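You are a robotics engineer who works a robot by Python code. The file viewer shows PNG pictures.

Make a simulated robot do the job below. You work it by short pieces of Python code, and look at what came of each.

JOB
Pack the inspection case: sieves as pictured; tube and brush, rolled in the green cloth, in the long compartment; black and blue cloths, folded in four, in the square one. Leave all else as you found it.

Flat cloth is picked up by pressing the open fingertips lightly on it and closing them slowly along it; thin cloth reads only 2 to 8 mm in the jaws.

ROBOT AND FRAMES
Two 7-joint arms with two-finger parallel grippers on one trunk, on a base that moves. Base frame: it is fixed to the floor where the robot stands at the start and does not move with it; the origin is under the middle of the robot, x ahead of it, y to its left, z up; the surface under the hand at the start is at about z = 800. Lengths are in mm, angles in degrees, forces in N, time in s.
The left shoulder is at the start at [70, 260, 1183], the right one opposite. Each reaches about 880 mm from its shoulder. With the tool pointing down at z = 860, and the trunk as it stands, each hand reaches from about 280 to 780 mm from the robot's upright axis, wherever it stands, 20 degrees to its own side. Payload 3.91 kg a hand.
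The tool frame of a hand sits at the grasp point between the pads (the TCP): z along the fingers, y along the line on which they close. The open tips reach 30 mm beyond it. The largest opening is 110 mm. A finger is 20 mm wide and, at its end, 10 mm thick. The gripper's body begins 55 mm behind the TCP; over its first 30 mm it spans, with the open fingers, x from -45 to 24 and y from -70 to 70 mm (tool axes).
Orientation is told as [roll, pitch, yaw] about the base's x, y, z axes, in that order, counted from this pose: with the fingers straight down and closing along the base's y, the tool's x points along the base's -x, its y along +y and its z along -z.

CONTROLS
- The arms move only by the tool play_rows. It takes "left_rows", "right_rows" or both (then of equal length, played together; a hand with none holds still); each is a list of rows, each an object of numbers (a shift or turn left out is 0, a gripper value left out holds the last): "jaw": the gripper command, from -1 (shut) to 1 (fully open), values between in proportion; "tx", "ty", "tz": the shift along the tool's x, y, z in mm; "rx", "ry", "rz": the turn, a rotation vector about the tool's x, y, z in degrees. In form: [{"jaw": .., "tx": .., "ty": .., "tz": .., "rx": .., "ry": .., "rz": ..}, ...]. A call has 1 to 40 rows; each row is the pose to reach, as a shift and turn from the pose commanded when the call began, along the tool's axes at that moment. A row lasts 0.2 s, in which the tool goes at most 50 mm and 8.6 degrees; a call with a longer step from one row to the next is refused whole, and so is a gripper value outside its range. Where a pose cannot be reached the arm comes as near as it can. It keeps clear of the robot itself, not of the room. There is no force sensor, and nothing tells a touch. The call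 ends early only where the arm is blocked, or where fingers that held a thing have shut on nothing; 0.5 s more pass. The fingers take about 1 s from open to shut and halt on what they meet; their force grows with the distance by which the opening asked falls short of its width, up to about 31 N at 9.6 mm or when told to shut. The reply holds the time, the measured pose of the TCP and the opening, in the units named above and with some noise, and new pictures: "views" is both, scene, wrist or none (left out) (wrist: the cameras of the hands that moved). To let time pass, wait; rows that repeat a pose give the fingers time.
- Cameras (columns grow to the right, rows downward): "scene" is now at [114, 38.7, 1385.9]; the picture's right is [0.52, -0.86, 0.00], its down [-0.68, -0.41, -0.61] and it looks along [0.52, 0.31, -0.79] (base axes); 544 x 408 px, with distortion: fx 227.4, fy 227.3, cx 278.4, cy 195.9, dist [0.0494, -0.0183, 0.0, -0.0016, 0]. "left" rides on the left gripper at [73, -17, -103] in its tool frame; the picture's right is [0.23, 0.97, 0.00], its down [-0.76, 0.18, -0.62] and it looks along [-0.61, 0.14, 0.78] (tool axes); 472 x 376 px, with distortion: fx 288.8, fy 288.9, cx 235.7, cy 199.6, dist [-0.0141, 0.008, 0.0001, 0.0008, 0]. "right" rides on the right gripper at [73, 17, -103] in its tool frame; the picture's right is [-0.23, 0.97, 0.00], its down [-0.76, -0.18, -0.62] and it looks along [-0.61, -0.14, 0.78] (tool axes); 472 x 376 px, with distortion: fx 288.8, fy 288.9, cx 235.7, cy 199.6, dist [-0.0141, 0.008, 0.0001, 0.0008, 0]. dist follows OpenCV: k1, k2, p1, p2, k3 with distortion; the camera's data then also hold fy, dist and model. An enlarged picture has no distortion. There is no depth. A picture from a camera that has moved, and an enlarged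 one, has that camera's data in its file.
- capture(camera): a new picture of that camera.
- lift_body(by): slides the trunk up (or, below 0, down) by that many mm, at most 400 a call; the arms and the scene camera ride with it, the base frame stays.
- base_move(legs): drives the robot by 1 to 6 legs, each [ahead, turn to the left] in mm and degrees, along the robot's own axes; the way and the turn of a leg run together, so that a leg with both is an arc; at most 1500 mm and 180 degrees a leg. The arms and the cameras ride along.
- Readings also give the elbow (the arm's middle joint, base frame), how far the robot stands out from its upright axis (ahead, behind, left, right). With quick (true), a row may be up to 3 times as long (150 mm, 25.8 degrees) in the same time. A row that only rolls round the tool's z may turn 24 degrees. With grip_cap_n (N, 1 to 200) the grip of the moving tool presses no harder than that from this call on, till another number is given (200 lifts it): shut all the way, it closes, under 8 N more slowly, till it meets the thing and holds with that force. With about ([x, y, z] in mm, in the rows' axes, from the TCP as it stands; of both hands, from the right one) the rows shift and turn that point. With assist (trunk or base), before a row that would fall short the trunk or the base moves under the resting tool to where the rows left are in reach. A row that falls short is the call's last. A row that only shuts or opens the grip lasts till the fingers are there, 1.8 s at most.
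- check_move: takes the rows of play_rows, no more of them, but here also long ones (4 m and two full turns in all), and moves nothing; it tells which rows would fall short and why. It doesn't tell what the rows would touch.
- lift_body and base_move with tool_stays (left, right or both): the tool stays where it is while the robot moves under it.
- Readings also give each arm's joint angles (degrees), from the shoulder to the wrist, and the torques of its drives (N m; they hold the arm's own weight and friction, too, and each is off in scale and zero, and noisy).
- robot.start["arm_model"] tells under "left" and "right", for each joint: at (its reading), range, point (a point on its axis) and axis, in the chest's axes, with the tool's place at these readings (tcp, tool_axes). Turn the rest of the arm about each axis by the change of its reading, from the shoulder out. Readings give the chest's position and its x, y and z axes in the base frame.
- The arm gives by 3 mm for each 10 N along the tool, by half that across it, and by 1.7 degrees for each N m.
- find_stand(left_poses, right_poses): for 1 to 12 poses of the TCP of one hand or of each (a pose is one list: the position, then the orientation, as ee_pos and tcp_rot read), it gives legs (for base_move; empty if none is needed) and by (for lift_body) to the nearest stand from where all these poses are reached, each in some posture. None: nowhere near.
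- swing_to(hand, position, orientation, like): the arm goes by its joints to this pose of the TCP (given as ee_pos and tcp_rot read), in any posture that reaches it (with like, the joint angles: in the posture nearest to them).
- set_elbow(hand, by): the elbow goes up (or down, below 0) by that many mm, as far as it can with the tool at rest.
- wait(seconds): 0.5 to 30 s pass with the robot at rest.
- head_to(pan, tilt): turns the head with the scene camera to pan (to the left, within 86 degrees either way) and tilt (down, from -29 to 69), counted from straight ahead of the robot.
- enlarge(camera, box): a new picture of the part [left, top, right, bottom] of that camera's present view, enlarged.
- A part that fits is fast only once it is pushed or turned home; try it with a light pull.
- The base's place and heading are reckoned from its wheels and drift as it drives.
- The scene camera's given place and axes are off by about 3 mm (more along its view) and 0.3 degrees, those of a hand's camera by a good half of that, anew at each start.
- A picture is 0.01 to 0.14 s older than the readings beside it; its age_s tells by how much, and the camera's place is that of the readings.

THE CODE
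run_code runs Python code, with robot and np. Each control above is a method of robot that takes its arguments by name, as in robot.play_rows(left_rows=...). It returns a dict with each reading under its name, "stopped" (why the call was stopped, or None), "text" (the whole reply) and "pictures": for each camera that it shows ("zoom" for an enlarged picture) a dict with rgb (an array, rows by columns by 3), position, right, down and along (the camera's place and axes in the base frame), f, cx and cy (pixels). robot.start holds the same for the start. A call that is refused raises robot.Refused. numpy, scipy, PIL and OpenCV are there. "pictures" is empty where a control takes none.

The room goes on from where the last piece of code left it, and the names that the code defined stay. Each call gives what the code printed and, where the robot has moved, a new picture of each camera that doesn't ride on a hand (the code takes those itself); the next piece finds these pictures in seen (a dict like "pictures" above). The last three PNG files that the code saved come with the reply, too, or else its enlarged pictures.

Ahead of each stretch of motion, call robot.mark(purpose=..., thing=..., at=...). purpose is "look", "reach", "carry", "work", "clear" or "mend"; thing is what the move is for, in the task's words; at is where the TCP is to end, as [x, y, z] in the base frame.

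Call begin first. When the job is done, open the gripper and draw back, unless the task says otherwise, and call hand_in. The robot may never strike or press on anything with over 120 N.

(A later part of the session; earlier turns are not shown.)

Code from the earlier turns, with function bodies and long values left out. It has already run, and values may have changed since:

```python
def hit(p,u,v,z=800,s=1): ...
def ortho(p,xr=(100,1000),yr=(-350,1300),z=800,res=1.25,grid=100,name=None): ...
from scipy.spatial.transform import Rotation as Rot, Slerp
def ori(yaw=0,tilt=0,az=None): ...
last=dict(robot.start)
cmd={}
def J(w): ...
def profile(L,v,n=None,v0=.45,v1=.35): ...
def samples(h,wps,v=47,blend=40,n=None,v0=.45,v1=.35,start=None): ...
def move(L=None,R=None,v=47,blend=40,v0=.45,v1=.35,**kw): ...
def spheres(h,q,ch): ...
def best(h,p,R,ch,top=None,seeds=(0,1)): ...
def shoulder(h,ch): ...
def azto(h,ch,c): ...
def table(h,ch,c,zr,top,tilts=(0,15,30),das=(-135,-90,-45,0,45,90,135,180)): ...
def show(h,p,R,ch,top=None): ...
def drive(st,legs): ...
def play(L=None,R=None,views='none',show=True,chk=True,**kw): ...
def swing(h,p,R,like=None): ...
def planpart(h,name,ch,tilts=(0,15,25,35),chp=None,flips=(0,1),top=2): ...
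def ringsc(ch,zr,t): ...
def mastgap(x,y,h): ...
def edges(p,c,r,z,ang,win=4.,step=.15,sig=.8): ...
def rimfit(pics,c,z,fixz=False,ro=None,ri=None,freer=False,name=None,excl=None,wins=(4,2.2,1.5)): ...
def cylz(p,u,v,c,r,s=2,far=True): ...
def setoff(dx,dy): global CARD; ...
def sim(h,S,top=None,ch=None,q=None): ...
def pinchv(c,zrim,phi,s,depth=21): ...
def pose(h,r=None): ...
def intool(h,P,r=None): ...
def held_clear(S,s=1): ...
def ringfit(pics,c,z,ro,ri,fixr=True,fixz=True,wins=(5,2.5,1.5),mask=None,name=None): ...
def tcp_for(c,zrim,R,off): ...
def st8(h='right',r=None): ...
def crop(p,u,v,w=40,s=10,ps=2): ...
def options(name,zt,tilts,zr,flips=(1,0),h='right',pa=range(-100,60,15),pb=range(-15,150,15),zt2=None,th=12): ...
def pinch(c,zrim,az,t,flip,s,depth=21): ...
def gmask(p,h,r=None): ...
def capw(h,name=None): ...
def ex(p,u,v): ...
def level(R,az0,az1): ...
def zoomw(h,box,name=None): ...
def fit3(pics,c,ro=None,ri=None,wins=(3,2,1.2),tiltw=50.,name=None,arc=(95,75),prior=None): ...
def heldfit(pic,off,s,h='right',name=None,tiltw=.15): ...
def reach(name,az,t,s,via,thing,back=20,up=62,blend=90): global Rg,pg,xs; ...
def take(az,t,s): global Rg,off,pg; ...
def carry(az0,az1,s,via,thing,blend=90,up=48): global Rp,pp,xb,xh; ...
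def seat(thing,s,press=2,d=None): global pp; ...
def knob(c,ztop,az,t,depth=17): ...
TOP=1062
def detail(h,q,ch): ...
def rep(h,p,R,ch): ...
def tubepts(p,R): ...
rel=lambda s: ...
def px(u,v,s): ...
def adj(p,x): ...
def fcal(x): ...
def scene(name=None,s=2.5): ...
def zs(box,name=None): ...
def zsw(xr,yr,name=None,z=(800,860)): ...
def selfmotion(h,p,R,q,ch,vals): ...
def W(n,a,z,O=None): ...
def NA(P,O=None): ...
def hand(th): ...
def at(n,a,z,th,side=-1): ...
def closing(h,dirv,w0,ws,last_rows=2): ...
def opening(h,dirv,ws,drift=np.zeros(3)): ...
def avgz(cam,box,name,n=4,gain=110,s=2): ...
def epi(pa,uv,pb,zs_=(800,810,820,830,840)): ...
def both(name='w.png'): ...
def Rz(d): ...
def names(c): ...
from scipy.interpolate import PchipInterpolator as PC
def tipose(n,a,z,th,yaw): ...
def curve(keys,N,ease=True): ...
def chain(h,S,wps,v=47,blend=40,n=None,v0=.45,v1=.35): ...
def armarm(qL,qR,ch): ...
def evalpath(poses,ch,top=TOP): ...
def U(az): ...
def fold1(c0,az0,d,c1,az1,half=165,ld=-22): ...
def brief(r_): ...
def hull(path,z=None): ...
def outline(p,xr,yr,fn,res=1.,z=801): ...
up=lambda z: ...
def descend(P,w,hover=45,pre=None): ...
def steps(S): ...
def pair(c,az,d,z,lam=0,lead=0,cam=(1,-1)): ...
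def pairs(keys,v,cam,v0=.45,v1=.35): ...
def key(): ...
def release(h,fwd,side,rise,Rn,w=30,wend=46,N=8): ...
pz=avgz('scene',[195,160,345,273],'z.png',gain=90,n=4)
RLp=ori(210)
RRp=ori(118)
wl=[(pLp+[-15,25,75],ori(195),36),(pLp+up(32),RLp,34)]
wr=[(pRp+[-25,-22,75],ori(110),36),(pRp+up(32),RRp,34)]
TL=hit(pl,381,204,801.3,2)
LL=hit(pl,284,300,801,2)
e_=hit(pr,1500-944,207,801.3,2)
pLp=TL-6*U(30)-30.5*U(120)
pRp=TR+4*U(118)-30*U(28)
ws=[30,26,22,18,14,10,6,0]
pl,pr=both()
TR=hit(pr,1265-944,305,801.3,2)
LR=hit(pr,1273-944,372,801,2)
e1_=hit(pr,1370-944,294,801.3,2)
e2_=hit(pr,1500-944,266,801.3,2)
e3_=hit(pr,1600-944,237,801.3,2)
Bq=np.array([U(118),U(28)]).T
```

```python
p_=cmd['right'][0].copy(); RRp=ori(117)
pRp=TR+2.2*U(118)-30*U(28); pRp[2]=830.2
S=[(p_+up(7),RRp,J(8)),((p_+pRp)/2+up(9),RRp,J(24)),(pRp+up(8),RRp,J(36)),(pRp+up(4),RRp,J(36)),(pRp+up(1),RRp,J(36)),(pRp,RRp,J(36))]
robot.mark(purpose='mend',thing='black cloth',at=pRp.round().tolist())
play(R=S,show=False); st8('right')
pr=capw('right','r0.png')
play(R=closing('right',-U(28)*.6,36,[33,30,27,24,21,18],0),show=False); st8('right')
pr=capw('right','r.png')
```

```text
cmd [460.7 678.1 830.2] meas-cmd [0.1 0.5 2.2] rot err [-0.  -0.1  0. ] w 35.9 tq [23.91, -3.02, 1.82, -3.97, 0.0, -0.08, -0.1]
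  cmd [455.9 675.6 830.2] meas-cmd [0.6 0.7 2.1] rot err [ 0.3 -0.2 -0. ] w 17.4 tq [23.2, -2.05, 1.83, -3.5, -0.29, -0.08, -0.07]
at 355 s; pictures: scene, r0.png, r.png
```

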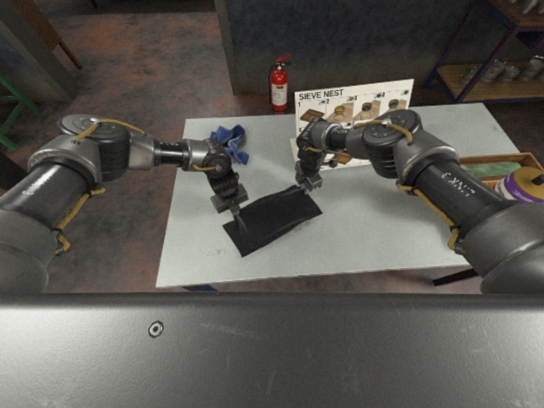

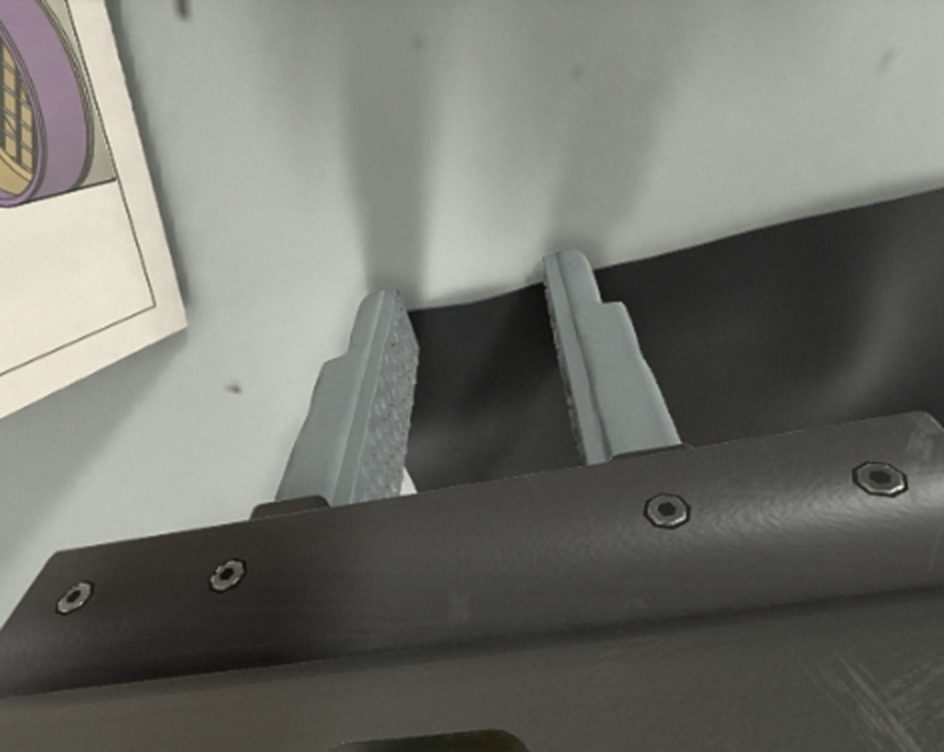

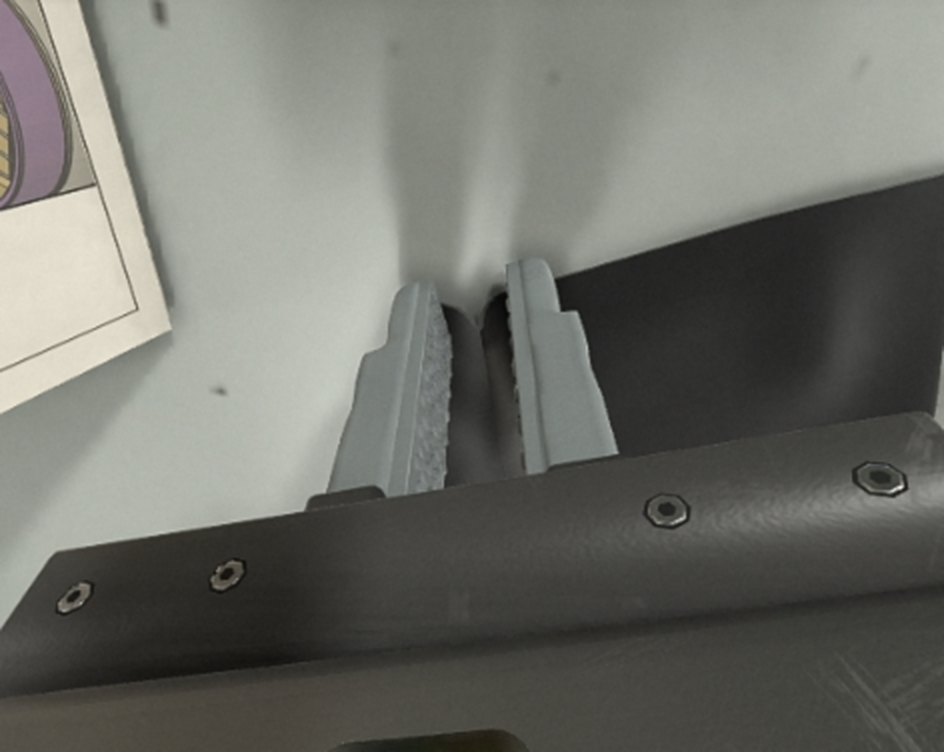

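```python
play(R=closing('right',-U(28)*.6,18,[14,10,6,0]),show=False); print(last['left_width'],last['right_width'])
assert last['right_width']>1.5
eT=U(124.8); fT=U(34.8); BT=np.array([eT,fT,[0,0,1.]]).T
tgL=np.array([317,945.2,0])-eT; tgR=np.array([445.2,684.9,0])+eT
a0=(cmd['left'][0]-up(30)-tgL)@BT; b0=(cmd['right'][0]-up(30)-tgR)@BT; print(a0,b0)
def two(KL,KR,v,fnL,fnR,v0=.45,v1=.35):
    t=np.linspace(0,len(KL)-1,60*len(KL)); A=PC(np.arange(len(KL)),np.array(KL,float))(t); B_=PC(np.arange(len(KR)),np.array(KR,float))(t)
    L_=[fnL(*k)+(-1.,) for k in A]; R_=[fnR(*k)+(-1.,) for k in B_]
    ds=[max(max(np.linalg.norm(S[i+1][0]-S[i][0]),5.8*np.degrees(Rot.from_matrix(S[i][1].T@S[i+1][1]).magnitude())) for S in (L_,R_)) for i in range(len(t)-1)]
    s=np.r_[0,np.cumsum(ds)]; idx=np.minimum(np.searchsorted(s,profile(s[-1],v,None,v0,v1)*s[-1]-1e-6),len(t)-1); idx[-1]=len(t)-1
    return [L_[i] for i in idx],[R_[i] for i in idx]
fL=lambda e,s,z,y:(tgL+e*eT+s*fT+up(z+30),ori(y)); fR=lambda e,s,z,y:(tgR+e*eT+s*fT+up(z+30),ori(y))
KL=[(*a0,210),(-24,18,850,211),(-16,-20,905,212),(-6,-100,950,214),(-2,-165,935,214.8)]
KR=[(*b0,117),(-12,-12,835,118),(-8,-40,872,120),(-3,-98,903,123),(0,-140,895,124.8)]
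SL,SR=two(KL,KR,26,fL,fR,v0=.3)
print([round(float(np.linalg.norm(a[0]-b[0]))) for a,b in zip(SL,SR)]); print(sim('left',SL,TOP),sim('right',SR,TOP))
robot.mark(purpose='work',thing='black cloth',at=SL[-1][0].round().tolist())
play(L=SL,R=SR)
pl,pr=both()
pz=avgz('scene',[195,160,345,273],'z.png',gain=90,n=3)
```

```text
2.2 2.2
[-27.9  31.8 799.3] [-14.2  -1.  800.2]
[282, 282, 283, 284, 285, 286, 287, 288, 288, 289, 288, 288, 287, 286]
{'card': 241, 'stack': 665, 'stackH': 641, 'low': 40, 'chest': 100, 'margin': 4, 'err': np.float64(0.1), 'q': [77, 4, -110, 125, -80, -22, 66]} {'card': 65, 'stack': 297, 'stackH': 357, 'low': 39, 'chest': 240, 'margin': 22, 'err': np.float64(0.2), 'q': [82, 22, -118, 102, -61, -13, 44]}
t 360.4 stopped None
  left [183.5, 848.4, 965.0] [0.1, 0.2, -145.4] w 2.2 elb [322.0, 1015.0, 1318.0] q [84.5, 0.2, -119.2, 125.0, -68.6, -21.2, 66.9]
  right [330.2, 606.3, 925.0] [-0.2, -0.1, 124.8] w 2.2 elb [303.0, 404.0, 1309.0] q [82.6, 22.0, -118.6, 102.4, -60.3, -13.2, 43.9]
  chest [-122.6, 781.0, 1369.9] base [-124.2, 782.1, -0.2]
at 361 s; pictures: scene, w.png, z.png
```

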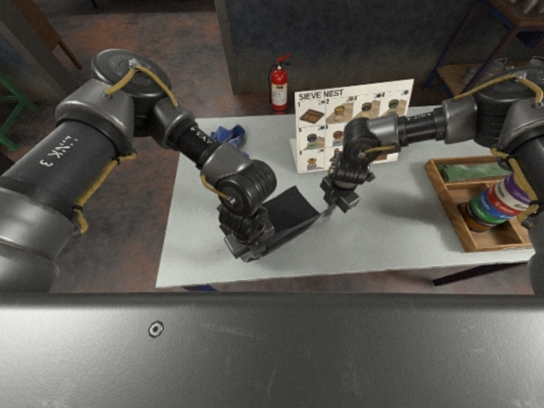

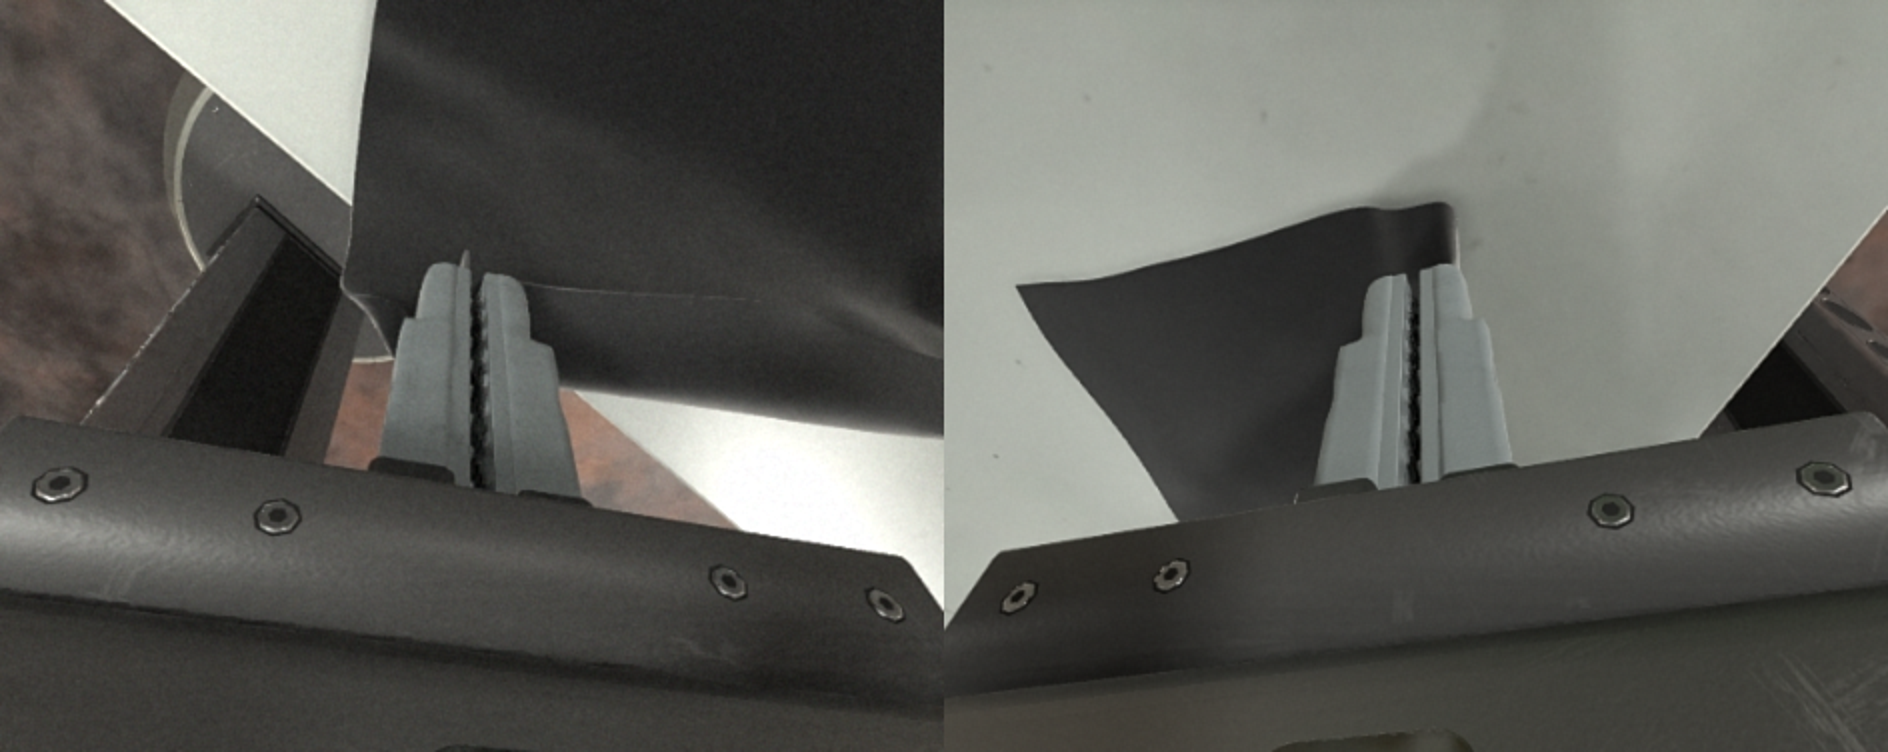

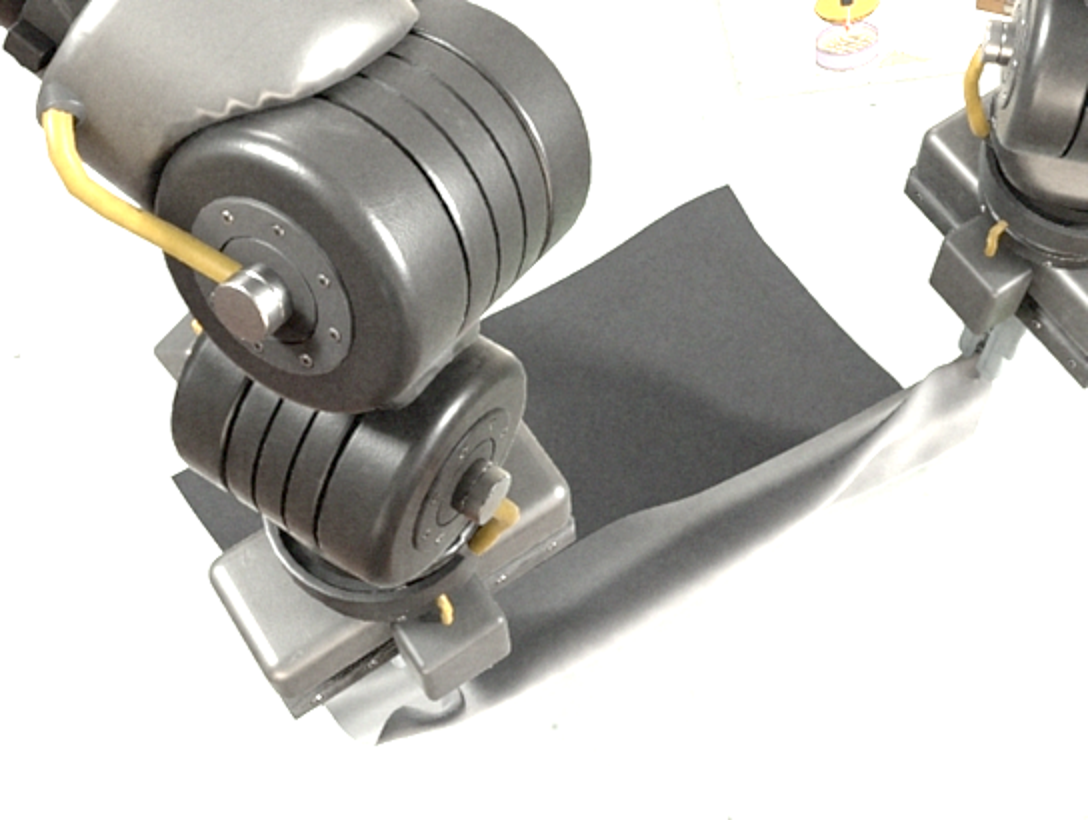

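```python
LL=hit(pz,172,477,801,2)+[2.7,0,0]; LR=hit(pr,1016-944,286,801,2); print(LL.round(1),LR.round(1),hit(pz,727,185,801,2).round(1),np.linalg.norm(LL-LR))
azT=np.degrees(np.arctan2(*(LL-LR)[[1,0]])); eT=U(azT); fT=U(azT-90); BT=np.array([eT,fT,[0,0,1.]]).T
mid=(LL+LR)/2*[1,1,0]; tgL=mid+eT*(165-46)-6*fT; tgR=mid-eT*165-46*fT
a0=(cmd['left'][0]-up(30)-tgL)@BT; b0=(cmd['right'][0]-up(30)-tgR)@BT; print(azT,a0,b0)
KL=[(*a0,214.8),(a0[0]/2,-105,930,azT+91),(0,-45,892,azT+90),(0,-12,845,azT+90),(0,-2,816,azT+90)]
KR=[(*b0,124.8),(b0[0]/2,-85,900,azT+1),(0,-36,870,azT),(0,-10,836,azT),(0,-2,816,azT)]
SL,SR=two(KL,KR,24,fL,fR,v0=.4,v1=.3)
print([round(float(np.linalg.norm(a[0]-b[0]))) for a,b in zip(SL,SR)]); print(sim('left',SL,TOP),sim('right',SR,TOP))
robot.mark(purpose='work',thing='black cloth',at=SL[-1][0].round().tolist())
play(L=SL,R=SR)
pl,pr=both()
pz=avgz('scene',[195,160,345,273],'z.png',gain=90,n=3)
```

```text
[307.1 995.2 801. ] [476.4 712.4 801. ] [476.8 715.9 801. ] 329.4993954920221
120.9060291953897 [ -16.4 -175.6  935. ] [ -15.9 -134.6  895. ]
[286, 286, 286, 286, 286, 286, 287, 287, 287, 287, 287, 287]
{'card': 275, 'stack': 671, 'stackH': 645, 'low': 50, 'chest': 107, 'margin': 16, 'err': np.float64(0.1), 'q': [76, 18, -125, 92, -51, -15, 14]} {'card': 83, 'stack': 303, 'stackH': 362, 'low': 50, 'chest': 244, 'margin': 23, 'err': np.float64(0.1), 'q': [73, 0, -122, 55, -55, 3, 30]}
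t 363.6 stopped None
  left [323.5, 951.3, 846.3] [0.1, 0.0, -149.2] w 2.2 elb [300.0, 1132.0, 1262.0] q [75.9, 17.8, -125.5, 92.4, -50.5, -15.0, 14.5]
  right [435.1, 688.3, 846.0] [0.0, 0.0, 121.3] w 2.2 elb [305.0, 543.0, 1244.0] q [73.3, 0.6, -120.9, 55.3, -55.2, 2.5, 28.9]
  chest [-122.9, 780.4, 1368.6] base [-124.2, 782.1, -0.2]
at 364 s; pictures: scene, w.png, z.png
```

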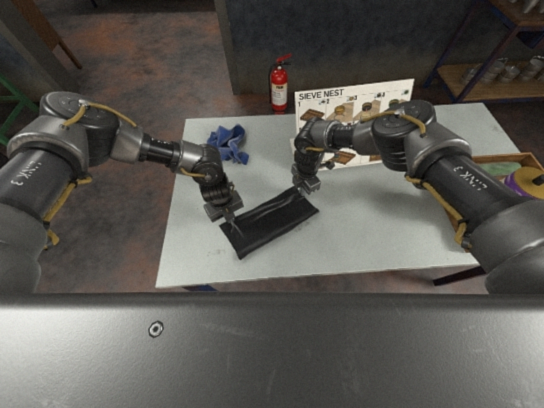

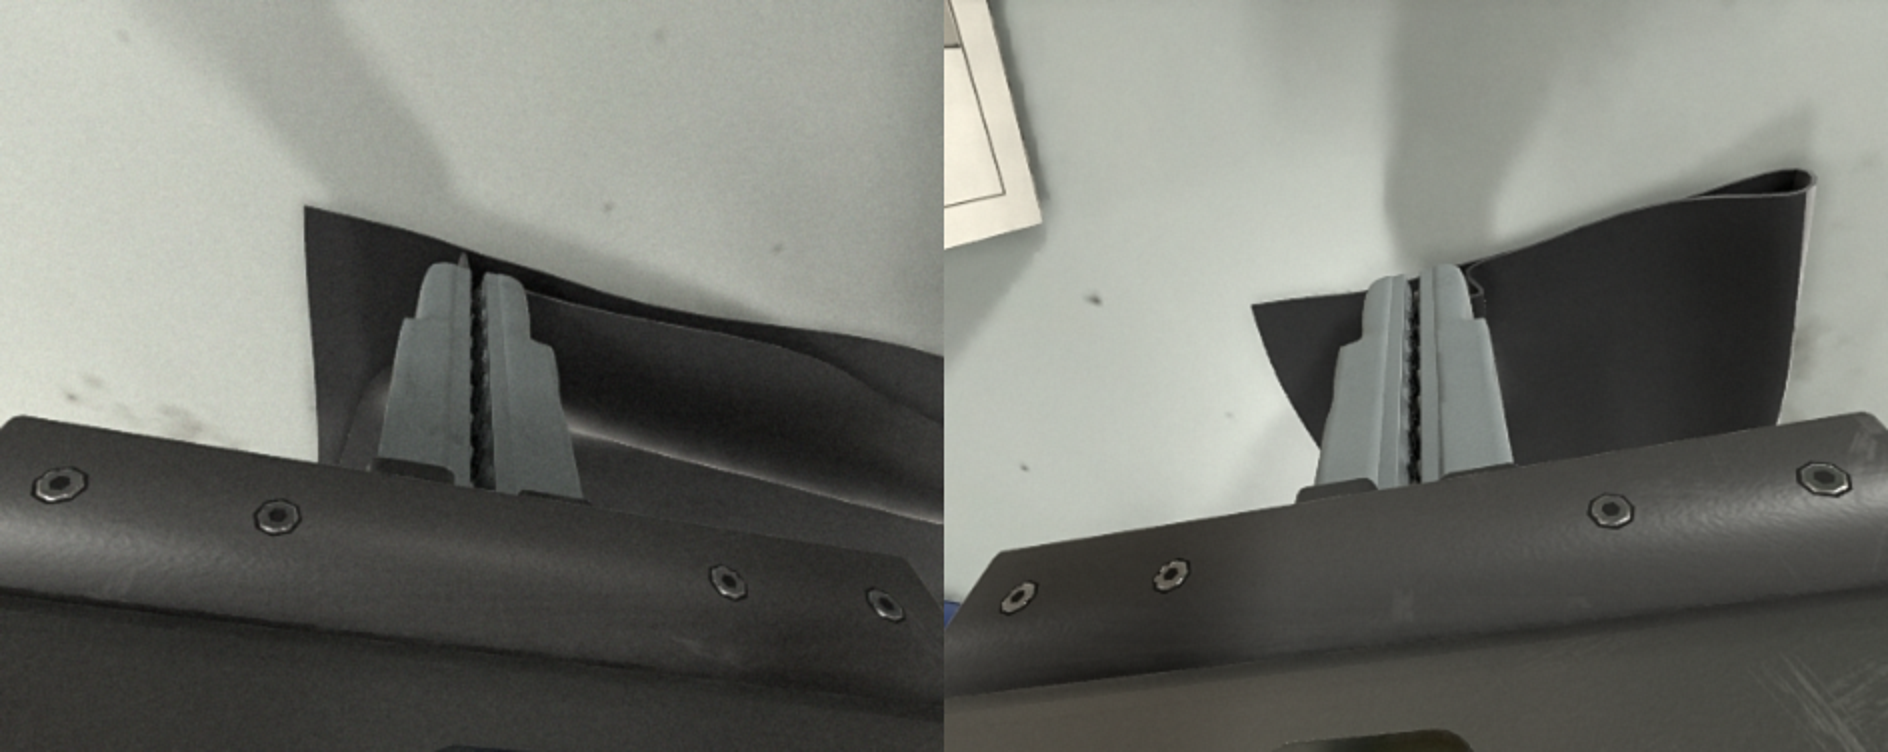

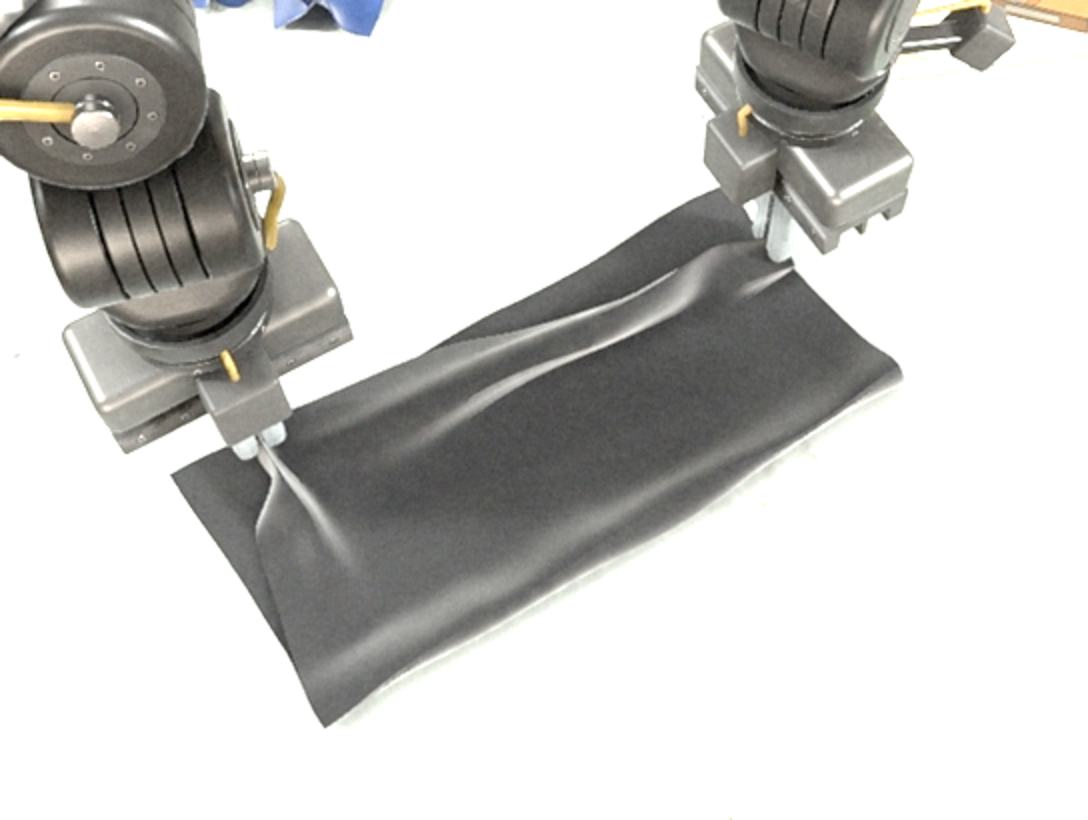

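```python
def T(P): return ((P-mid)@BT)[:2].round(1).tolist()
print('LL',T(hit(pl,304,206,801,2)),'LR',T(hit(pr,1252-944,304,801,2)),'foldR',T(hit(pr,1815-944,181,805,2)),T(hit(pz,902,377,805,2)),'foldL',T(hit(pz,325,727,804,2)),'foldM',T(hit(pz,620,552,805,2)))
print('low edge mid',T(hit(pz,480,318,801,2)),T(hit(pz,560,283,801,2)),'top edge',T(hit(pz,480,343,808,2)),T(hit(pz,560,323,812,2)),T(hit(pz,680,268,815,2)))
print('tips',T(cmd['left'][0]),T(cmd['right'][0]))
zr=avgz('right',[220,70,460,250],'zr.png',gain=70,n=4)
```

```text
LL [165.1, 1.1] LR [-165.8, 0.2] foldR [-169.4, -150.1] [-174.0, -142.3] foldL [154.9, -152.3] foldM [-3.1, -149.3]
low edge mid [-6.6, -1.9] [-52.7, -5.0] top edge [1.7, -18.1] [-38.2, -30.7] [-107.2, -35.8]
tips [119.0, -8.0] [-165.0, -48.0]
at 364 s; pictures: zr.png
```

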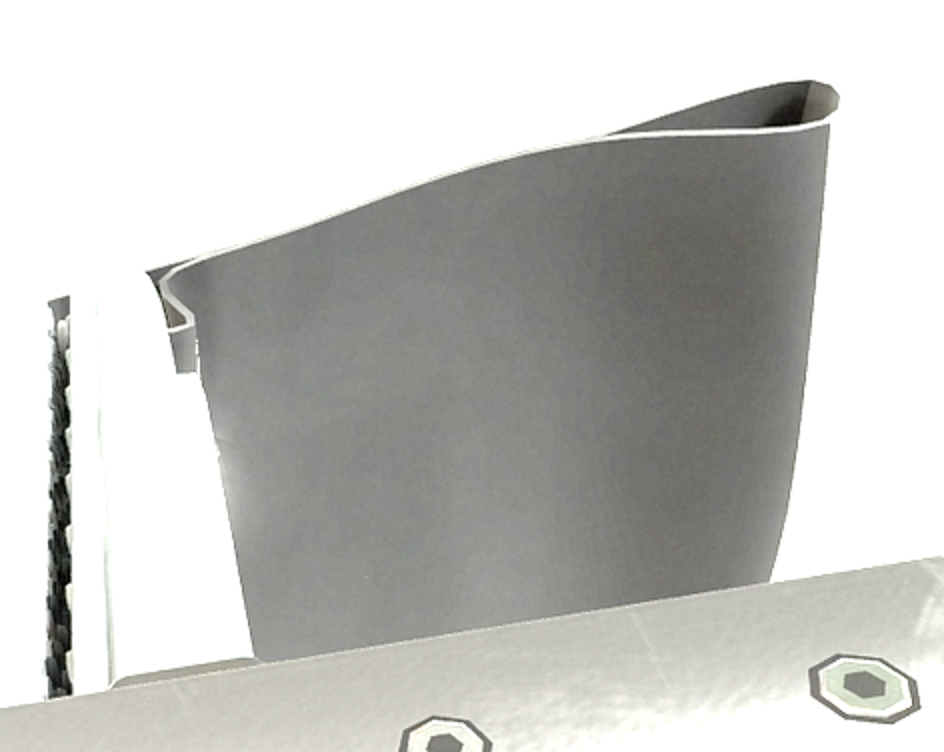

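```python
KL=[(0,-2,816,azT+90),(0,-50,875,azT+90),(0,-120,920,azT+90),(0,-175,915,azT+90),(0,-172,890,azT+90),(0,-120,862,azT+90),(0,-60,828,azT+90),(0,-22,811,azT+90),(0,0,807,azT+90)]
KR=[(0,-2,816,azT),(0,-40,858,azT),(0,-95,890,azT),(0,-140,886,azT),(0,-138,868,azT),(0,-98,848,azT),(0,-50,823,azT),(0,-18,810,azT),(0,0,807,azT)]
SL,SR=two(KL,KR,27,fL,fR,v0=.45,v1=.25)
print(len(SL),sim('left',SL,TOP),sim('right',SR,TOP))
robot.mark(purpose='mend',thing='black cloth',at=SL[-1][0].round().tolist())
play(L=SL,R=SR)
pl,pr=both()
pz=avgz('scene',[195,160,345,273],'z.png',gain=90,n=3)
```

```text
19 {'card': 272, 'stack': 670, 'stackH': 658, 'low': 41, 'chest': 94, 'margin': 16, 'err': np.float64(0.1), 'q': [75, 17, -126, 90, -50, -15, 13]} {'card': 77, 'stack': 288, 'stackH': 366, 'low': 41, 'chest': 227, 'margin': 22, 'err': np.float64(0.2), 'q': [72, 0, -120, 52, -55, 3, 27]}
t 367.9 stopped None
  left [325.9, 952.9, 836.5] [0.2, -0.1, -149.1] w 2.2 elb [294.0, 1135.0, 1248.0] q [73.3, 18.4, -122.8, 89.9, -51.5, -15.8, 11.6]
  right [436.8, 689.4, 836.8] [0.0, -0.1, 120.8] w 2.2 elb [301.0, 550.0, 1236.0] q [71.8, -0.4, -121.0, 51.9, -54.7, 3.2, 27.6]
  chest [-122.8, 780.9, 1369.5] base [-124.2, 782.1, -0.2]
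at 368 s; pictures: scene, w.png, z.png
```

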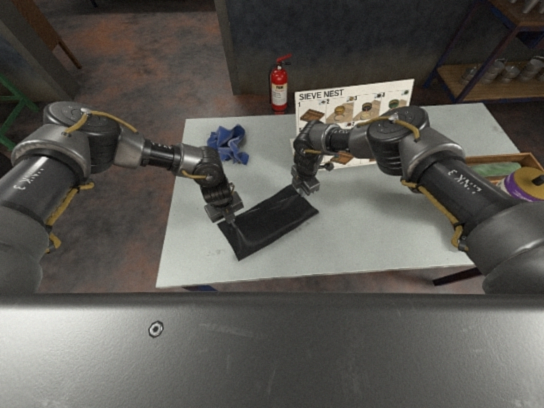

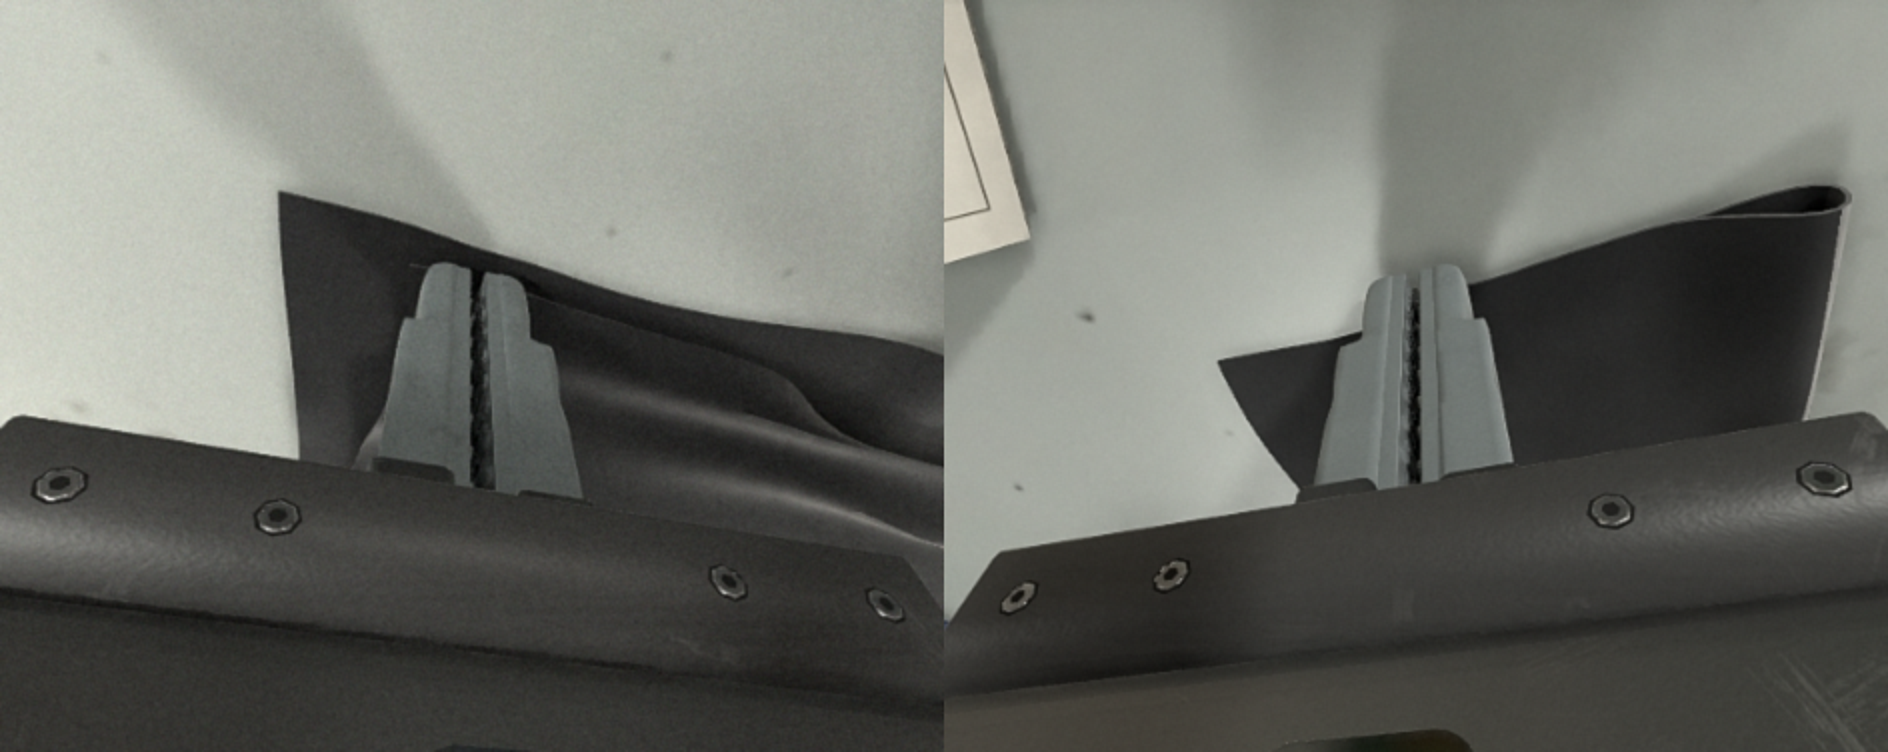

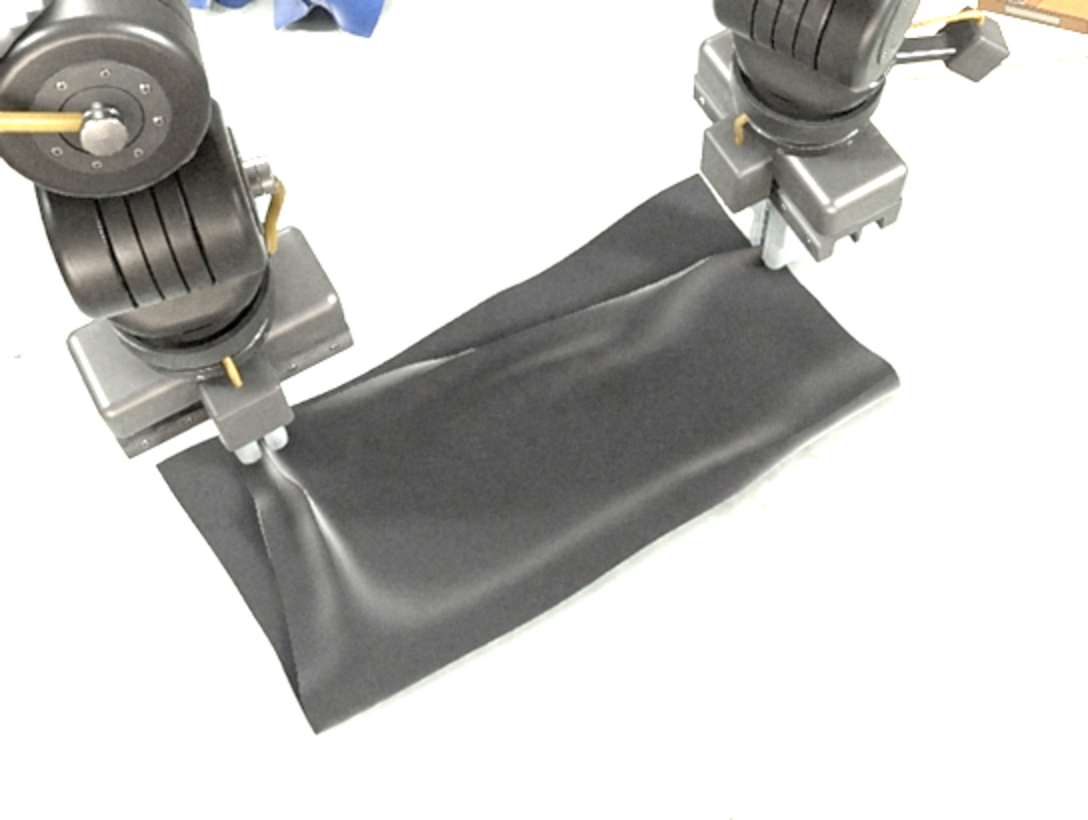

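```python
print('LL',T(hit(pl,279,190,801,2)),'LR',T(hit(pr,1217-944,361,801,2)),'foldR',T(hit(pr,1851-944,198,805,2)),T(hit(pz,900,381,805,2)),'foldL',T(hit(pz,316,734,804,2)),'foldM',T(hit(pz,620,565,805,2)))
print('low edge mid',T(hit(pz,480,303,801,2)),T(hit(pz,560,263,801,2)),'top edge',T(hit(pz,470,350,808,2)),T(hit(pz,560,320,808,2)),T(hit(pz,700,262,812,2)))
print('tips',T(cmd['left'][0]),T(cmd['right'][0]))
```

```text
LL [169.0, 10.7] LR [-155.2, 15.7] foldR [-166.5, -151.7] [-172.0, -143.1] foldL [160.0, -152.6] foldM [0.3, -154.4]
low edge mid [-10.8, 6.4] [-58.8, 6.1] top edge [8.0, -18.4] [-40.1, -26.8] [-119.2, -36.1]
tips [119.0, -6.0] [-165.0, -46.0]
at 368 s; pictures: none, as the robot has not moved
```

```python
a=fL(6,10.5,801.4,azT+89); b=fR(8,14.5,801.4,azT-1)
robot.mark(purpose='work',thing='black cloth',at=a[0].round().tolist())
move(L=[(a[0]+up(5)-fT*2,a[1],None),a+(None,)],R=[(b[0]+up(5)-fT*2,b[1],None),b+(None,)],v=9,blend=3,show=False); st8('left'); st8('right')
ws=[13,18,23,28,33,37]
SL=opening('left',eT,ws); SR=opening('right',fT,ws)
SL=chain('left',SL,[(SL[-1][0]+up(22),a[1],37),(SL[-1][0]+up(85)+eT*20+fT*25,a[1],44)],30,10,n=5)
SR=chain('right',SR,[(SR[-1][0]+up(22),b[1],37),(SR[-1][0]+up(85)-fT*70-eT*10,ori(100),44)],30,10,n=5)
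play(L=SL,R=SR)
pl,pr=both()
pz=avgz('scene',[195,160,345,273],'z.png',gain=90,n=4)
ortho(pz,(140,560),(580,1040),z=802,res=.5,grid=50,name='o.png')
```

```text
cmd [331.4 963.4 831.4] meas-cmd [-0.4 -0.3  1.6] rot err [-0.2 -0.1  0.2] w 2.2 tq [15.82, 1.22, 3.57, 0.74, -0.27, -0.26, 0.1]
  cmd [445.3 702.9 831.4] meas-cmd [-0.5 -0.1  2. ] rot err [ 0.2 -0.1 -0. ] w 2.2 tq [23.76, -1.98, 2.27, -3.55, -0.02, -0.39, -0.01]
t 371.7 stopped None
  left [333.6, 1008.3, 917.0] [0.0, 0.0, -150.1] w 42.9 elb [288.0, 1197.0, 1315.0] q [83.7, 28.4, -122.2, 102.8, -56.4, -12.8, 12.1]
  right [406.3, 667.8, 916.6] [-0.1, 0.0, 100.3] w 43.7 elb [314.0, 476.9, 1283.0] q [78.4, 10.9, -110.4, 77.7, -65.5, -6.5, 57.2]
  chest [-122.7, 780.5, 1368.8] base [-124.2, 782.1, -0.2]
at 372 s; pictures: scene, w.png, z.png, o.png
```

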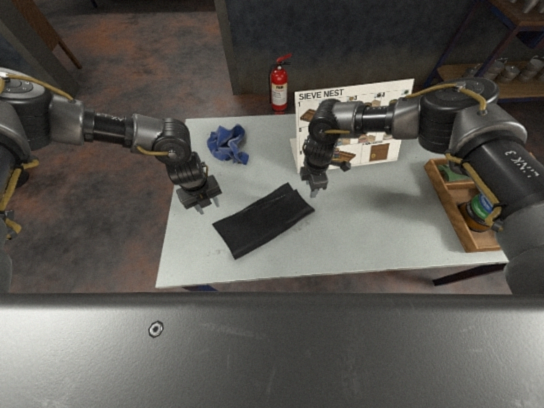

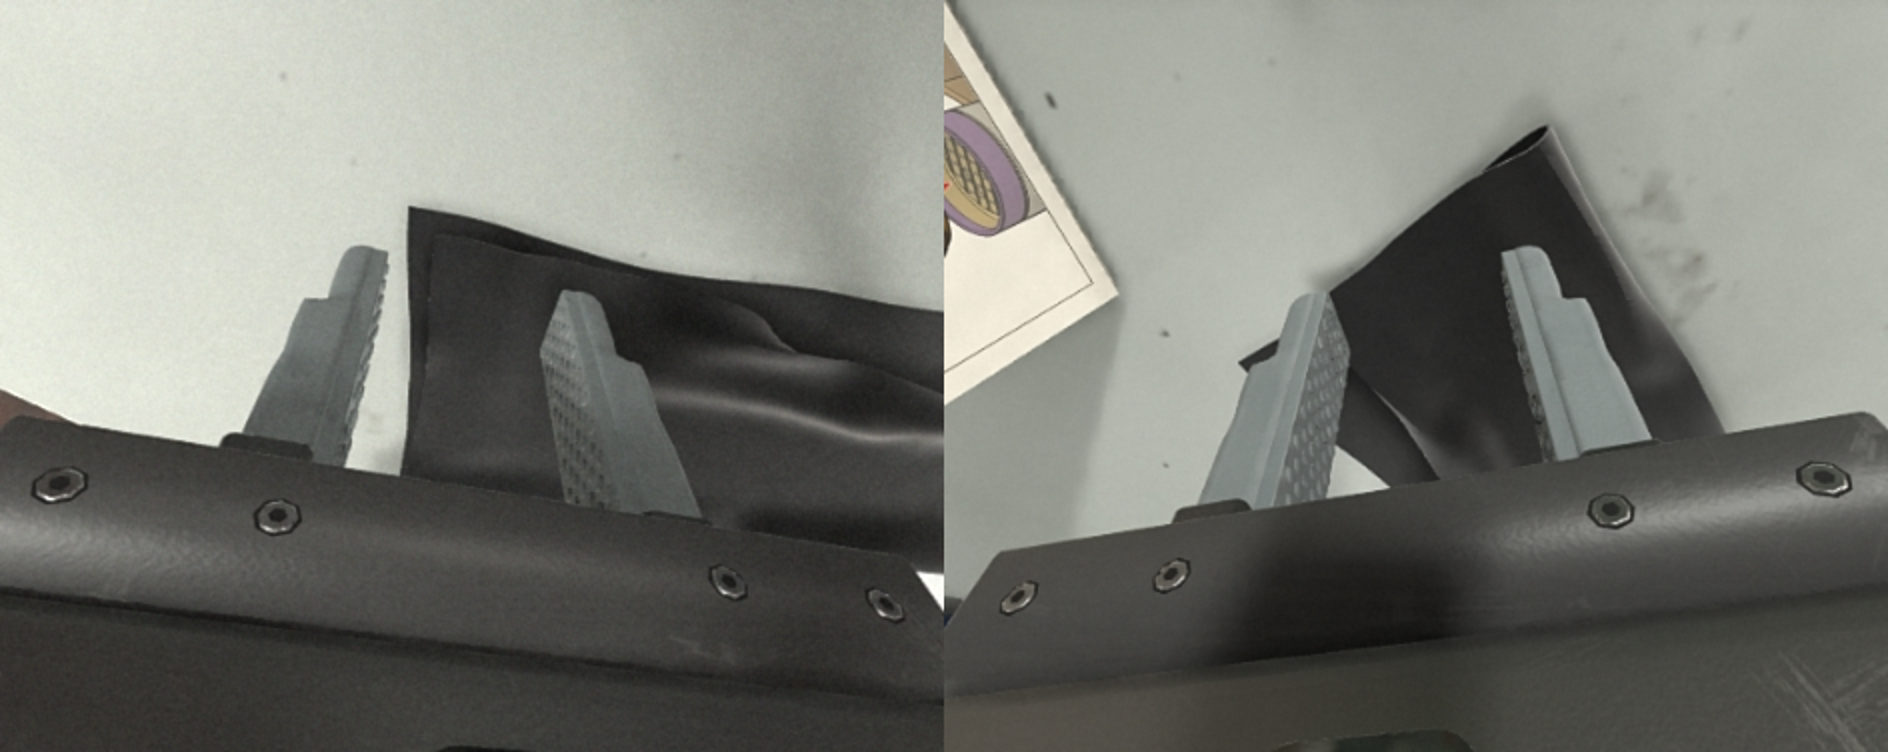

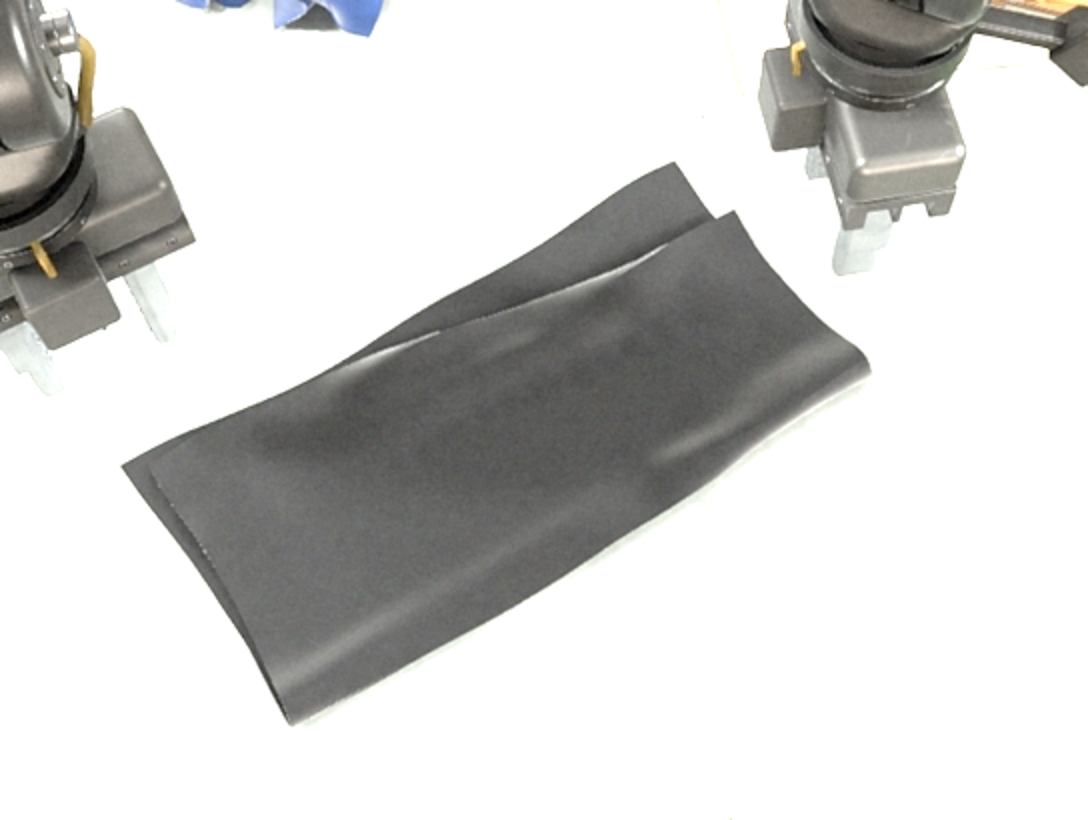

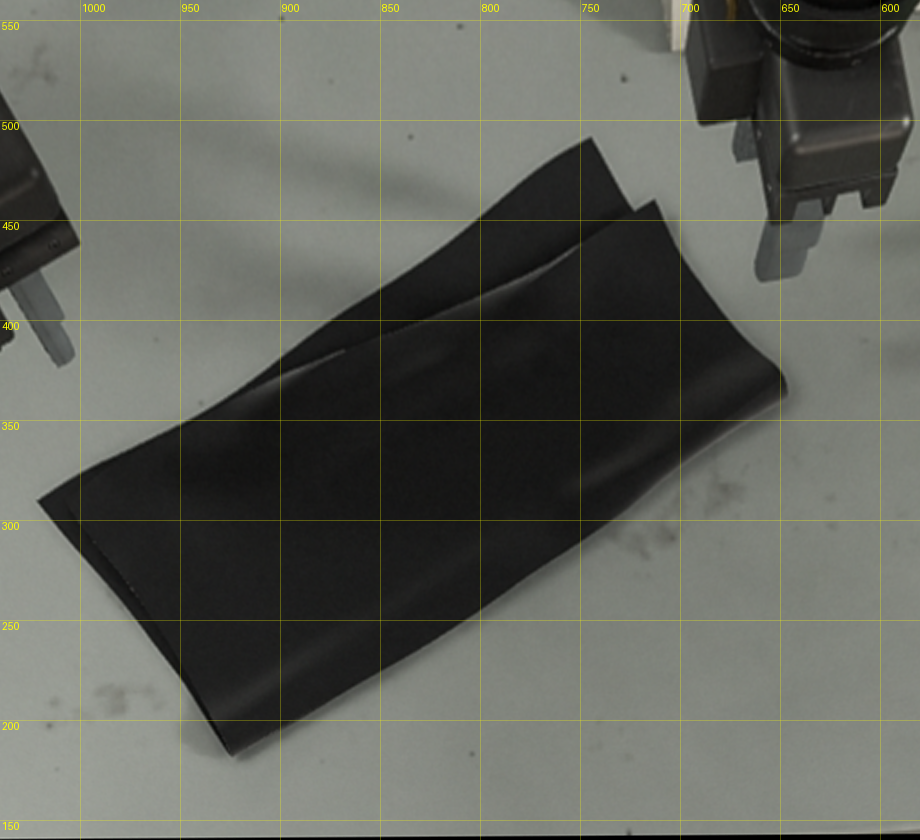

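```python
zr=avgz('right',[130,100,300,236],'zr.png',gain=70,n=5)
zl=avgz('left',[280,100,472,250],'zl.png',gain=70,n=5)
zs2=avgz('scene',[250,175,320,228],'z.png',gain=70,n=5)
```

```text
at 372 s; pictures: zr.png, zl.png, z.png
```

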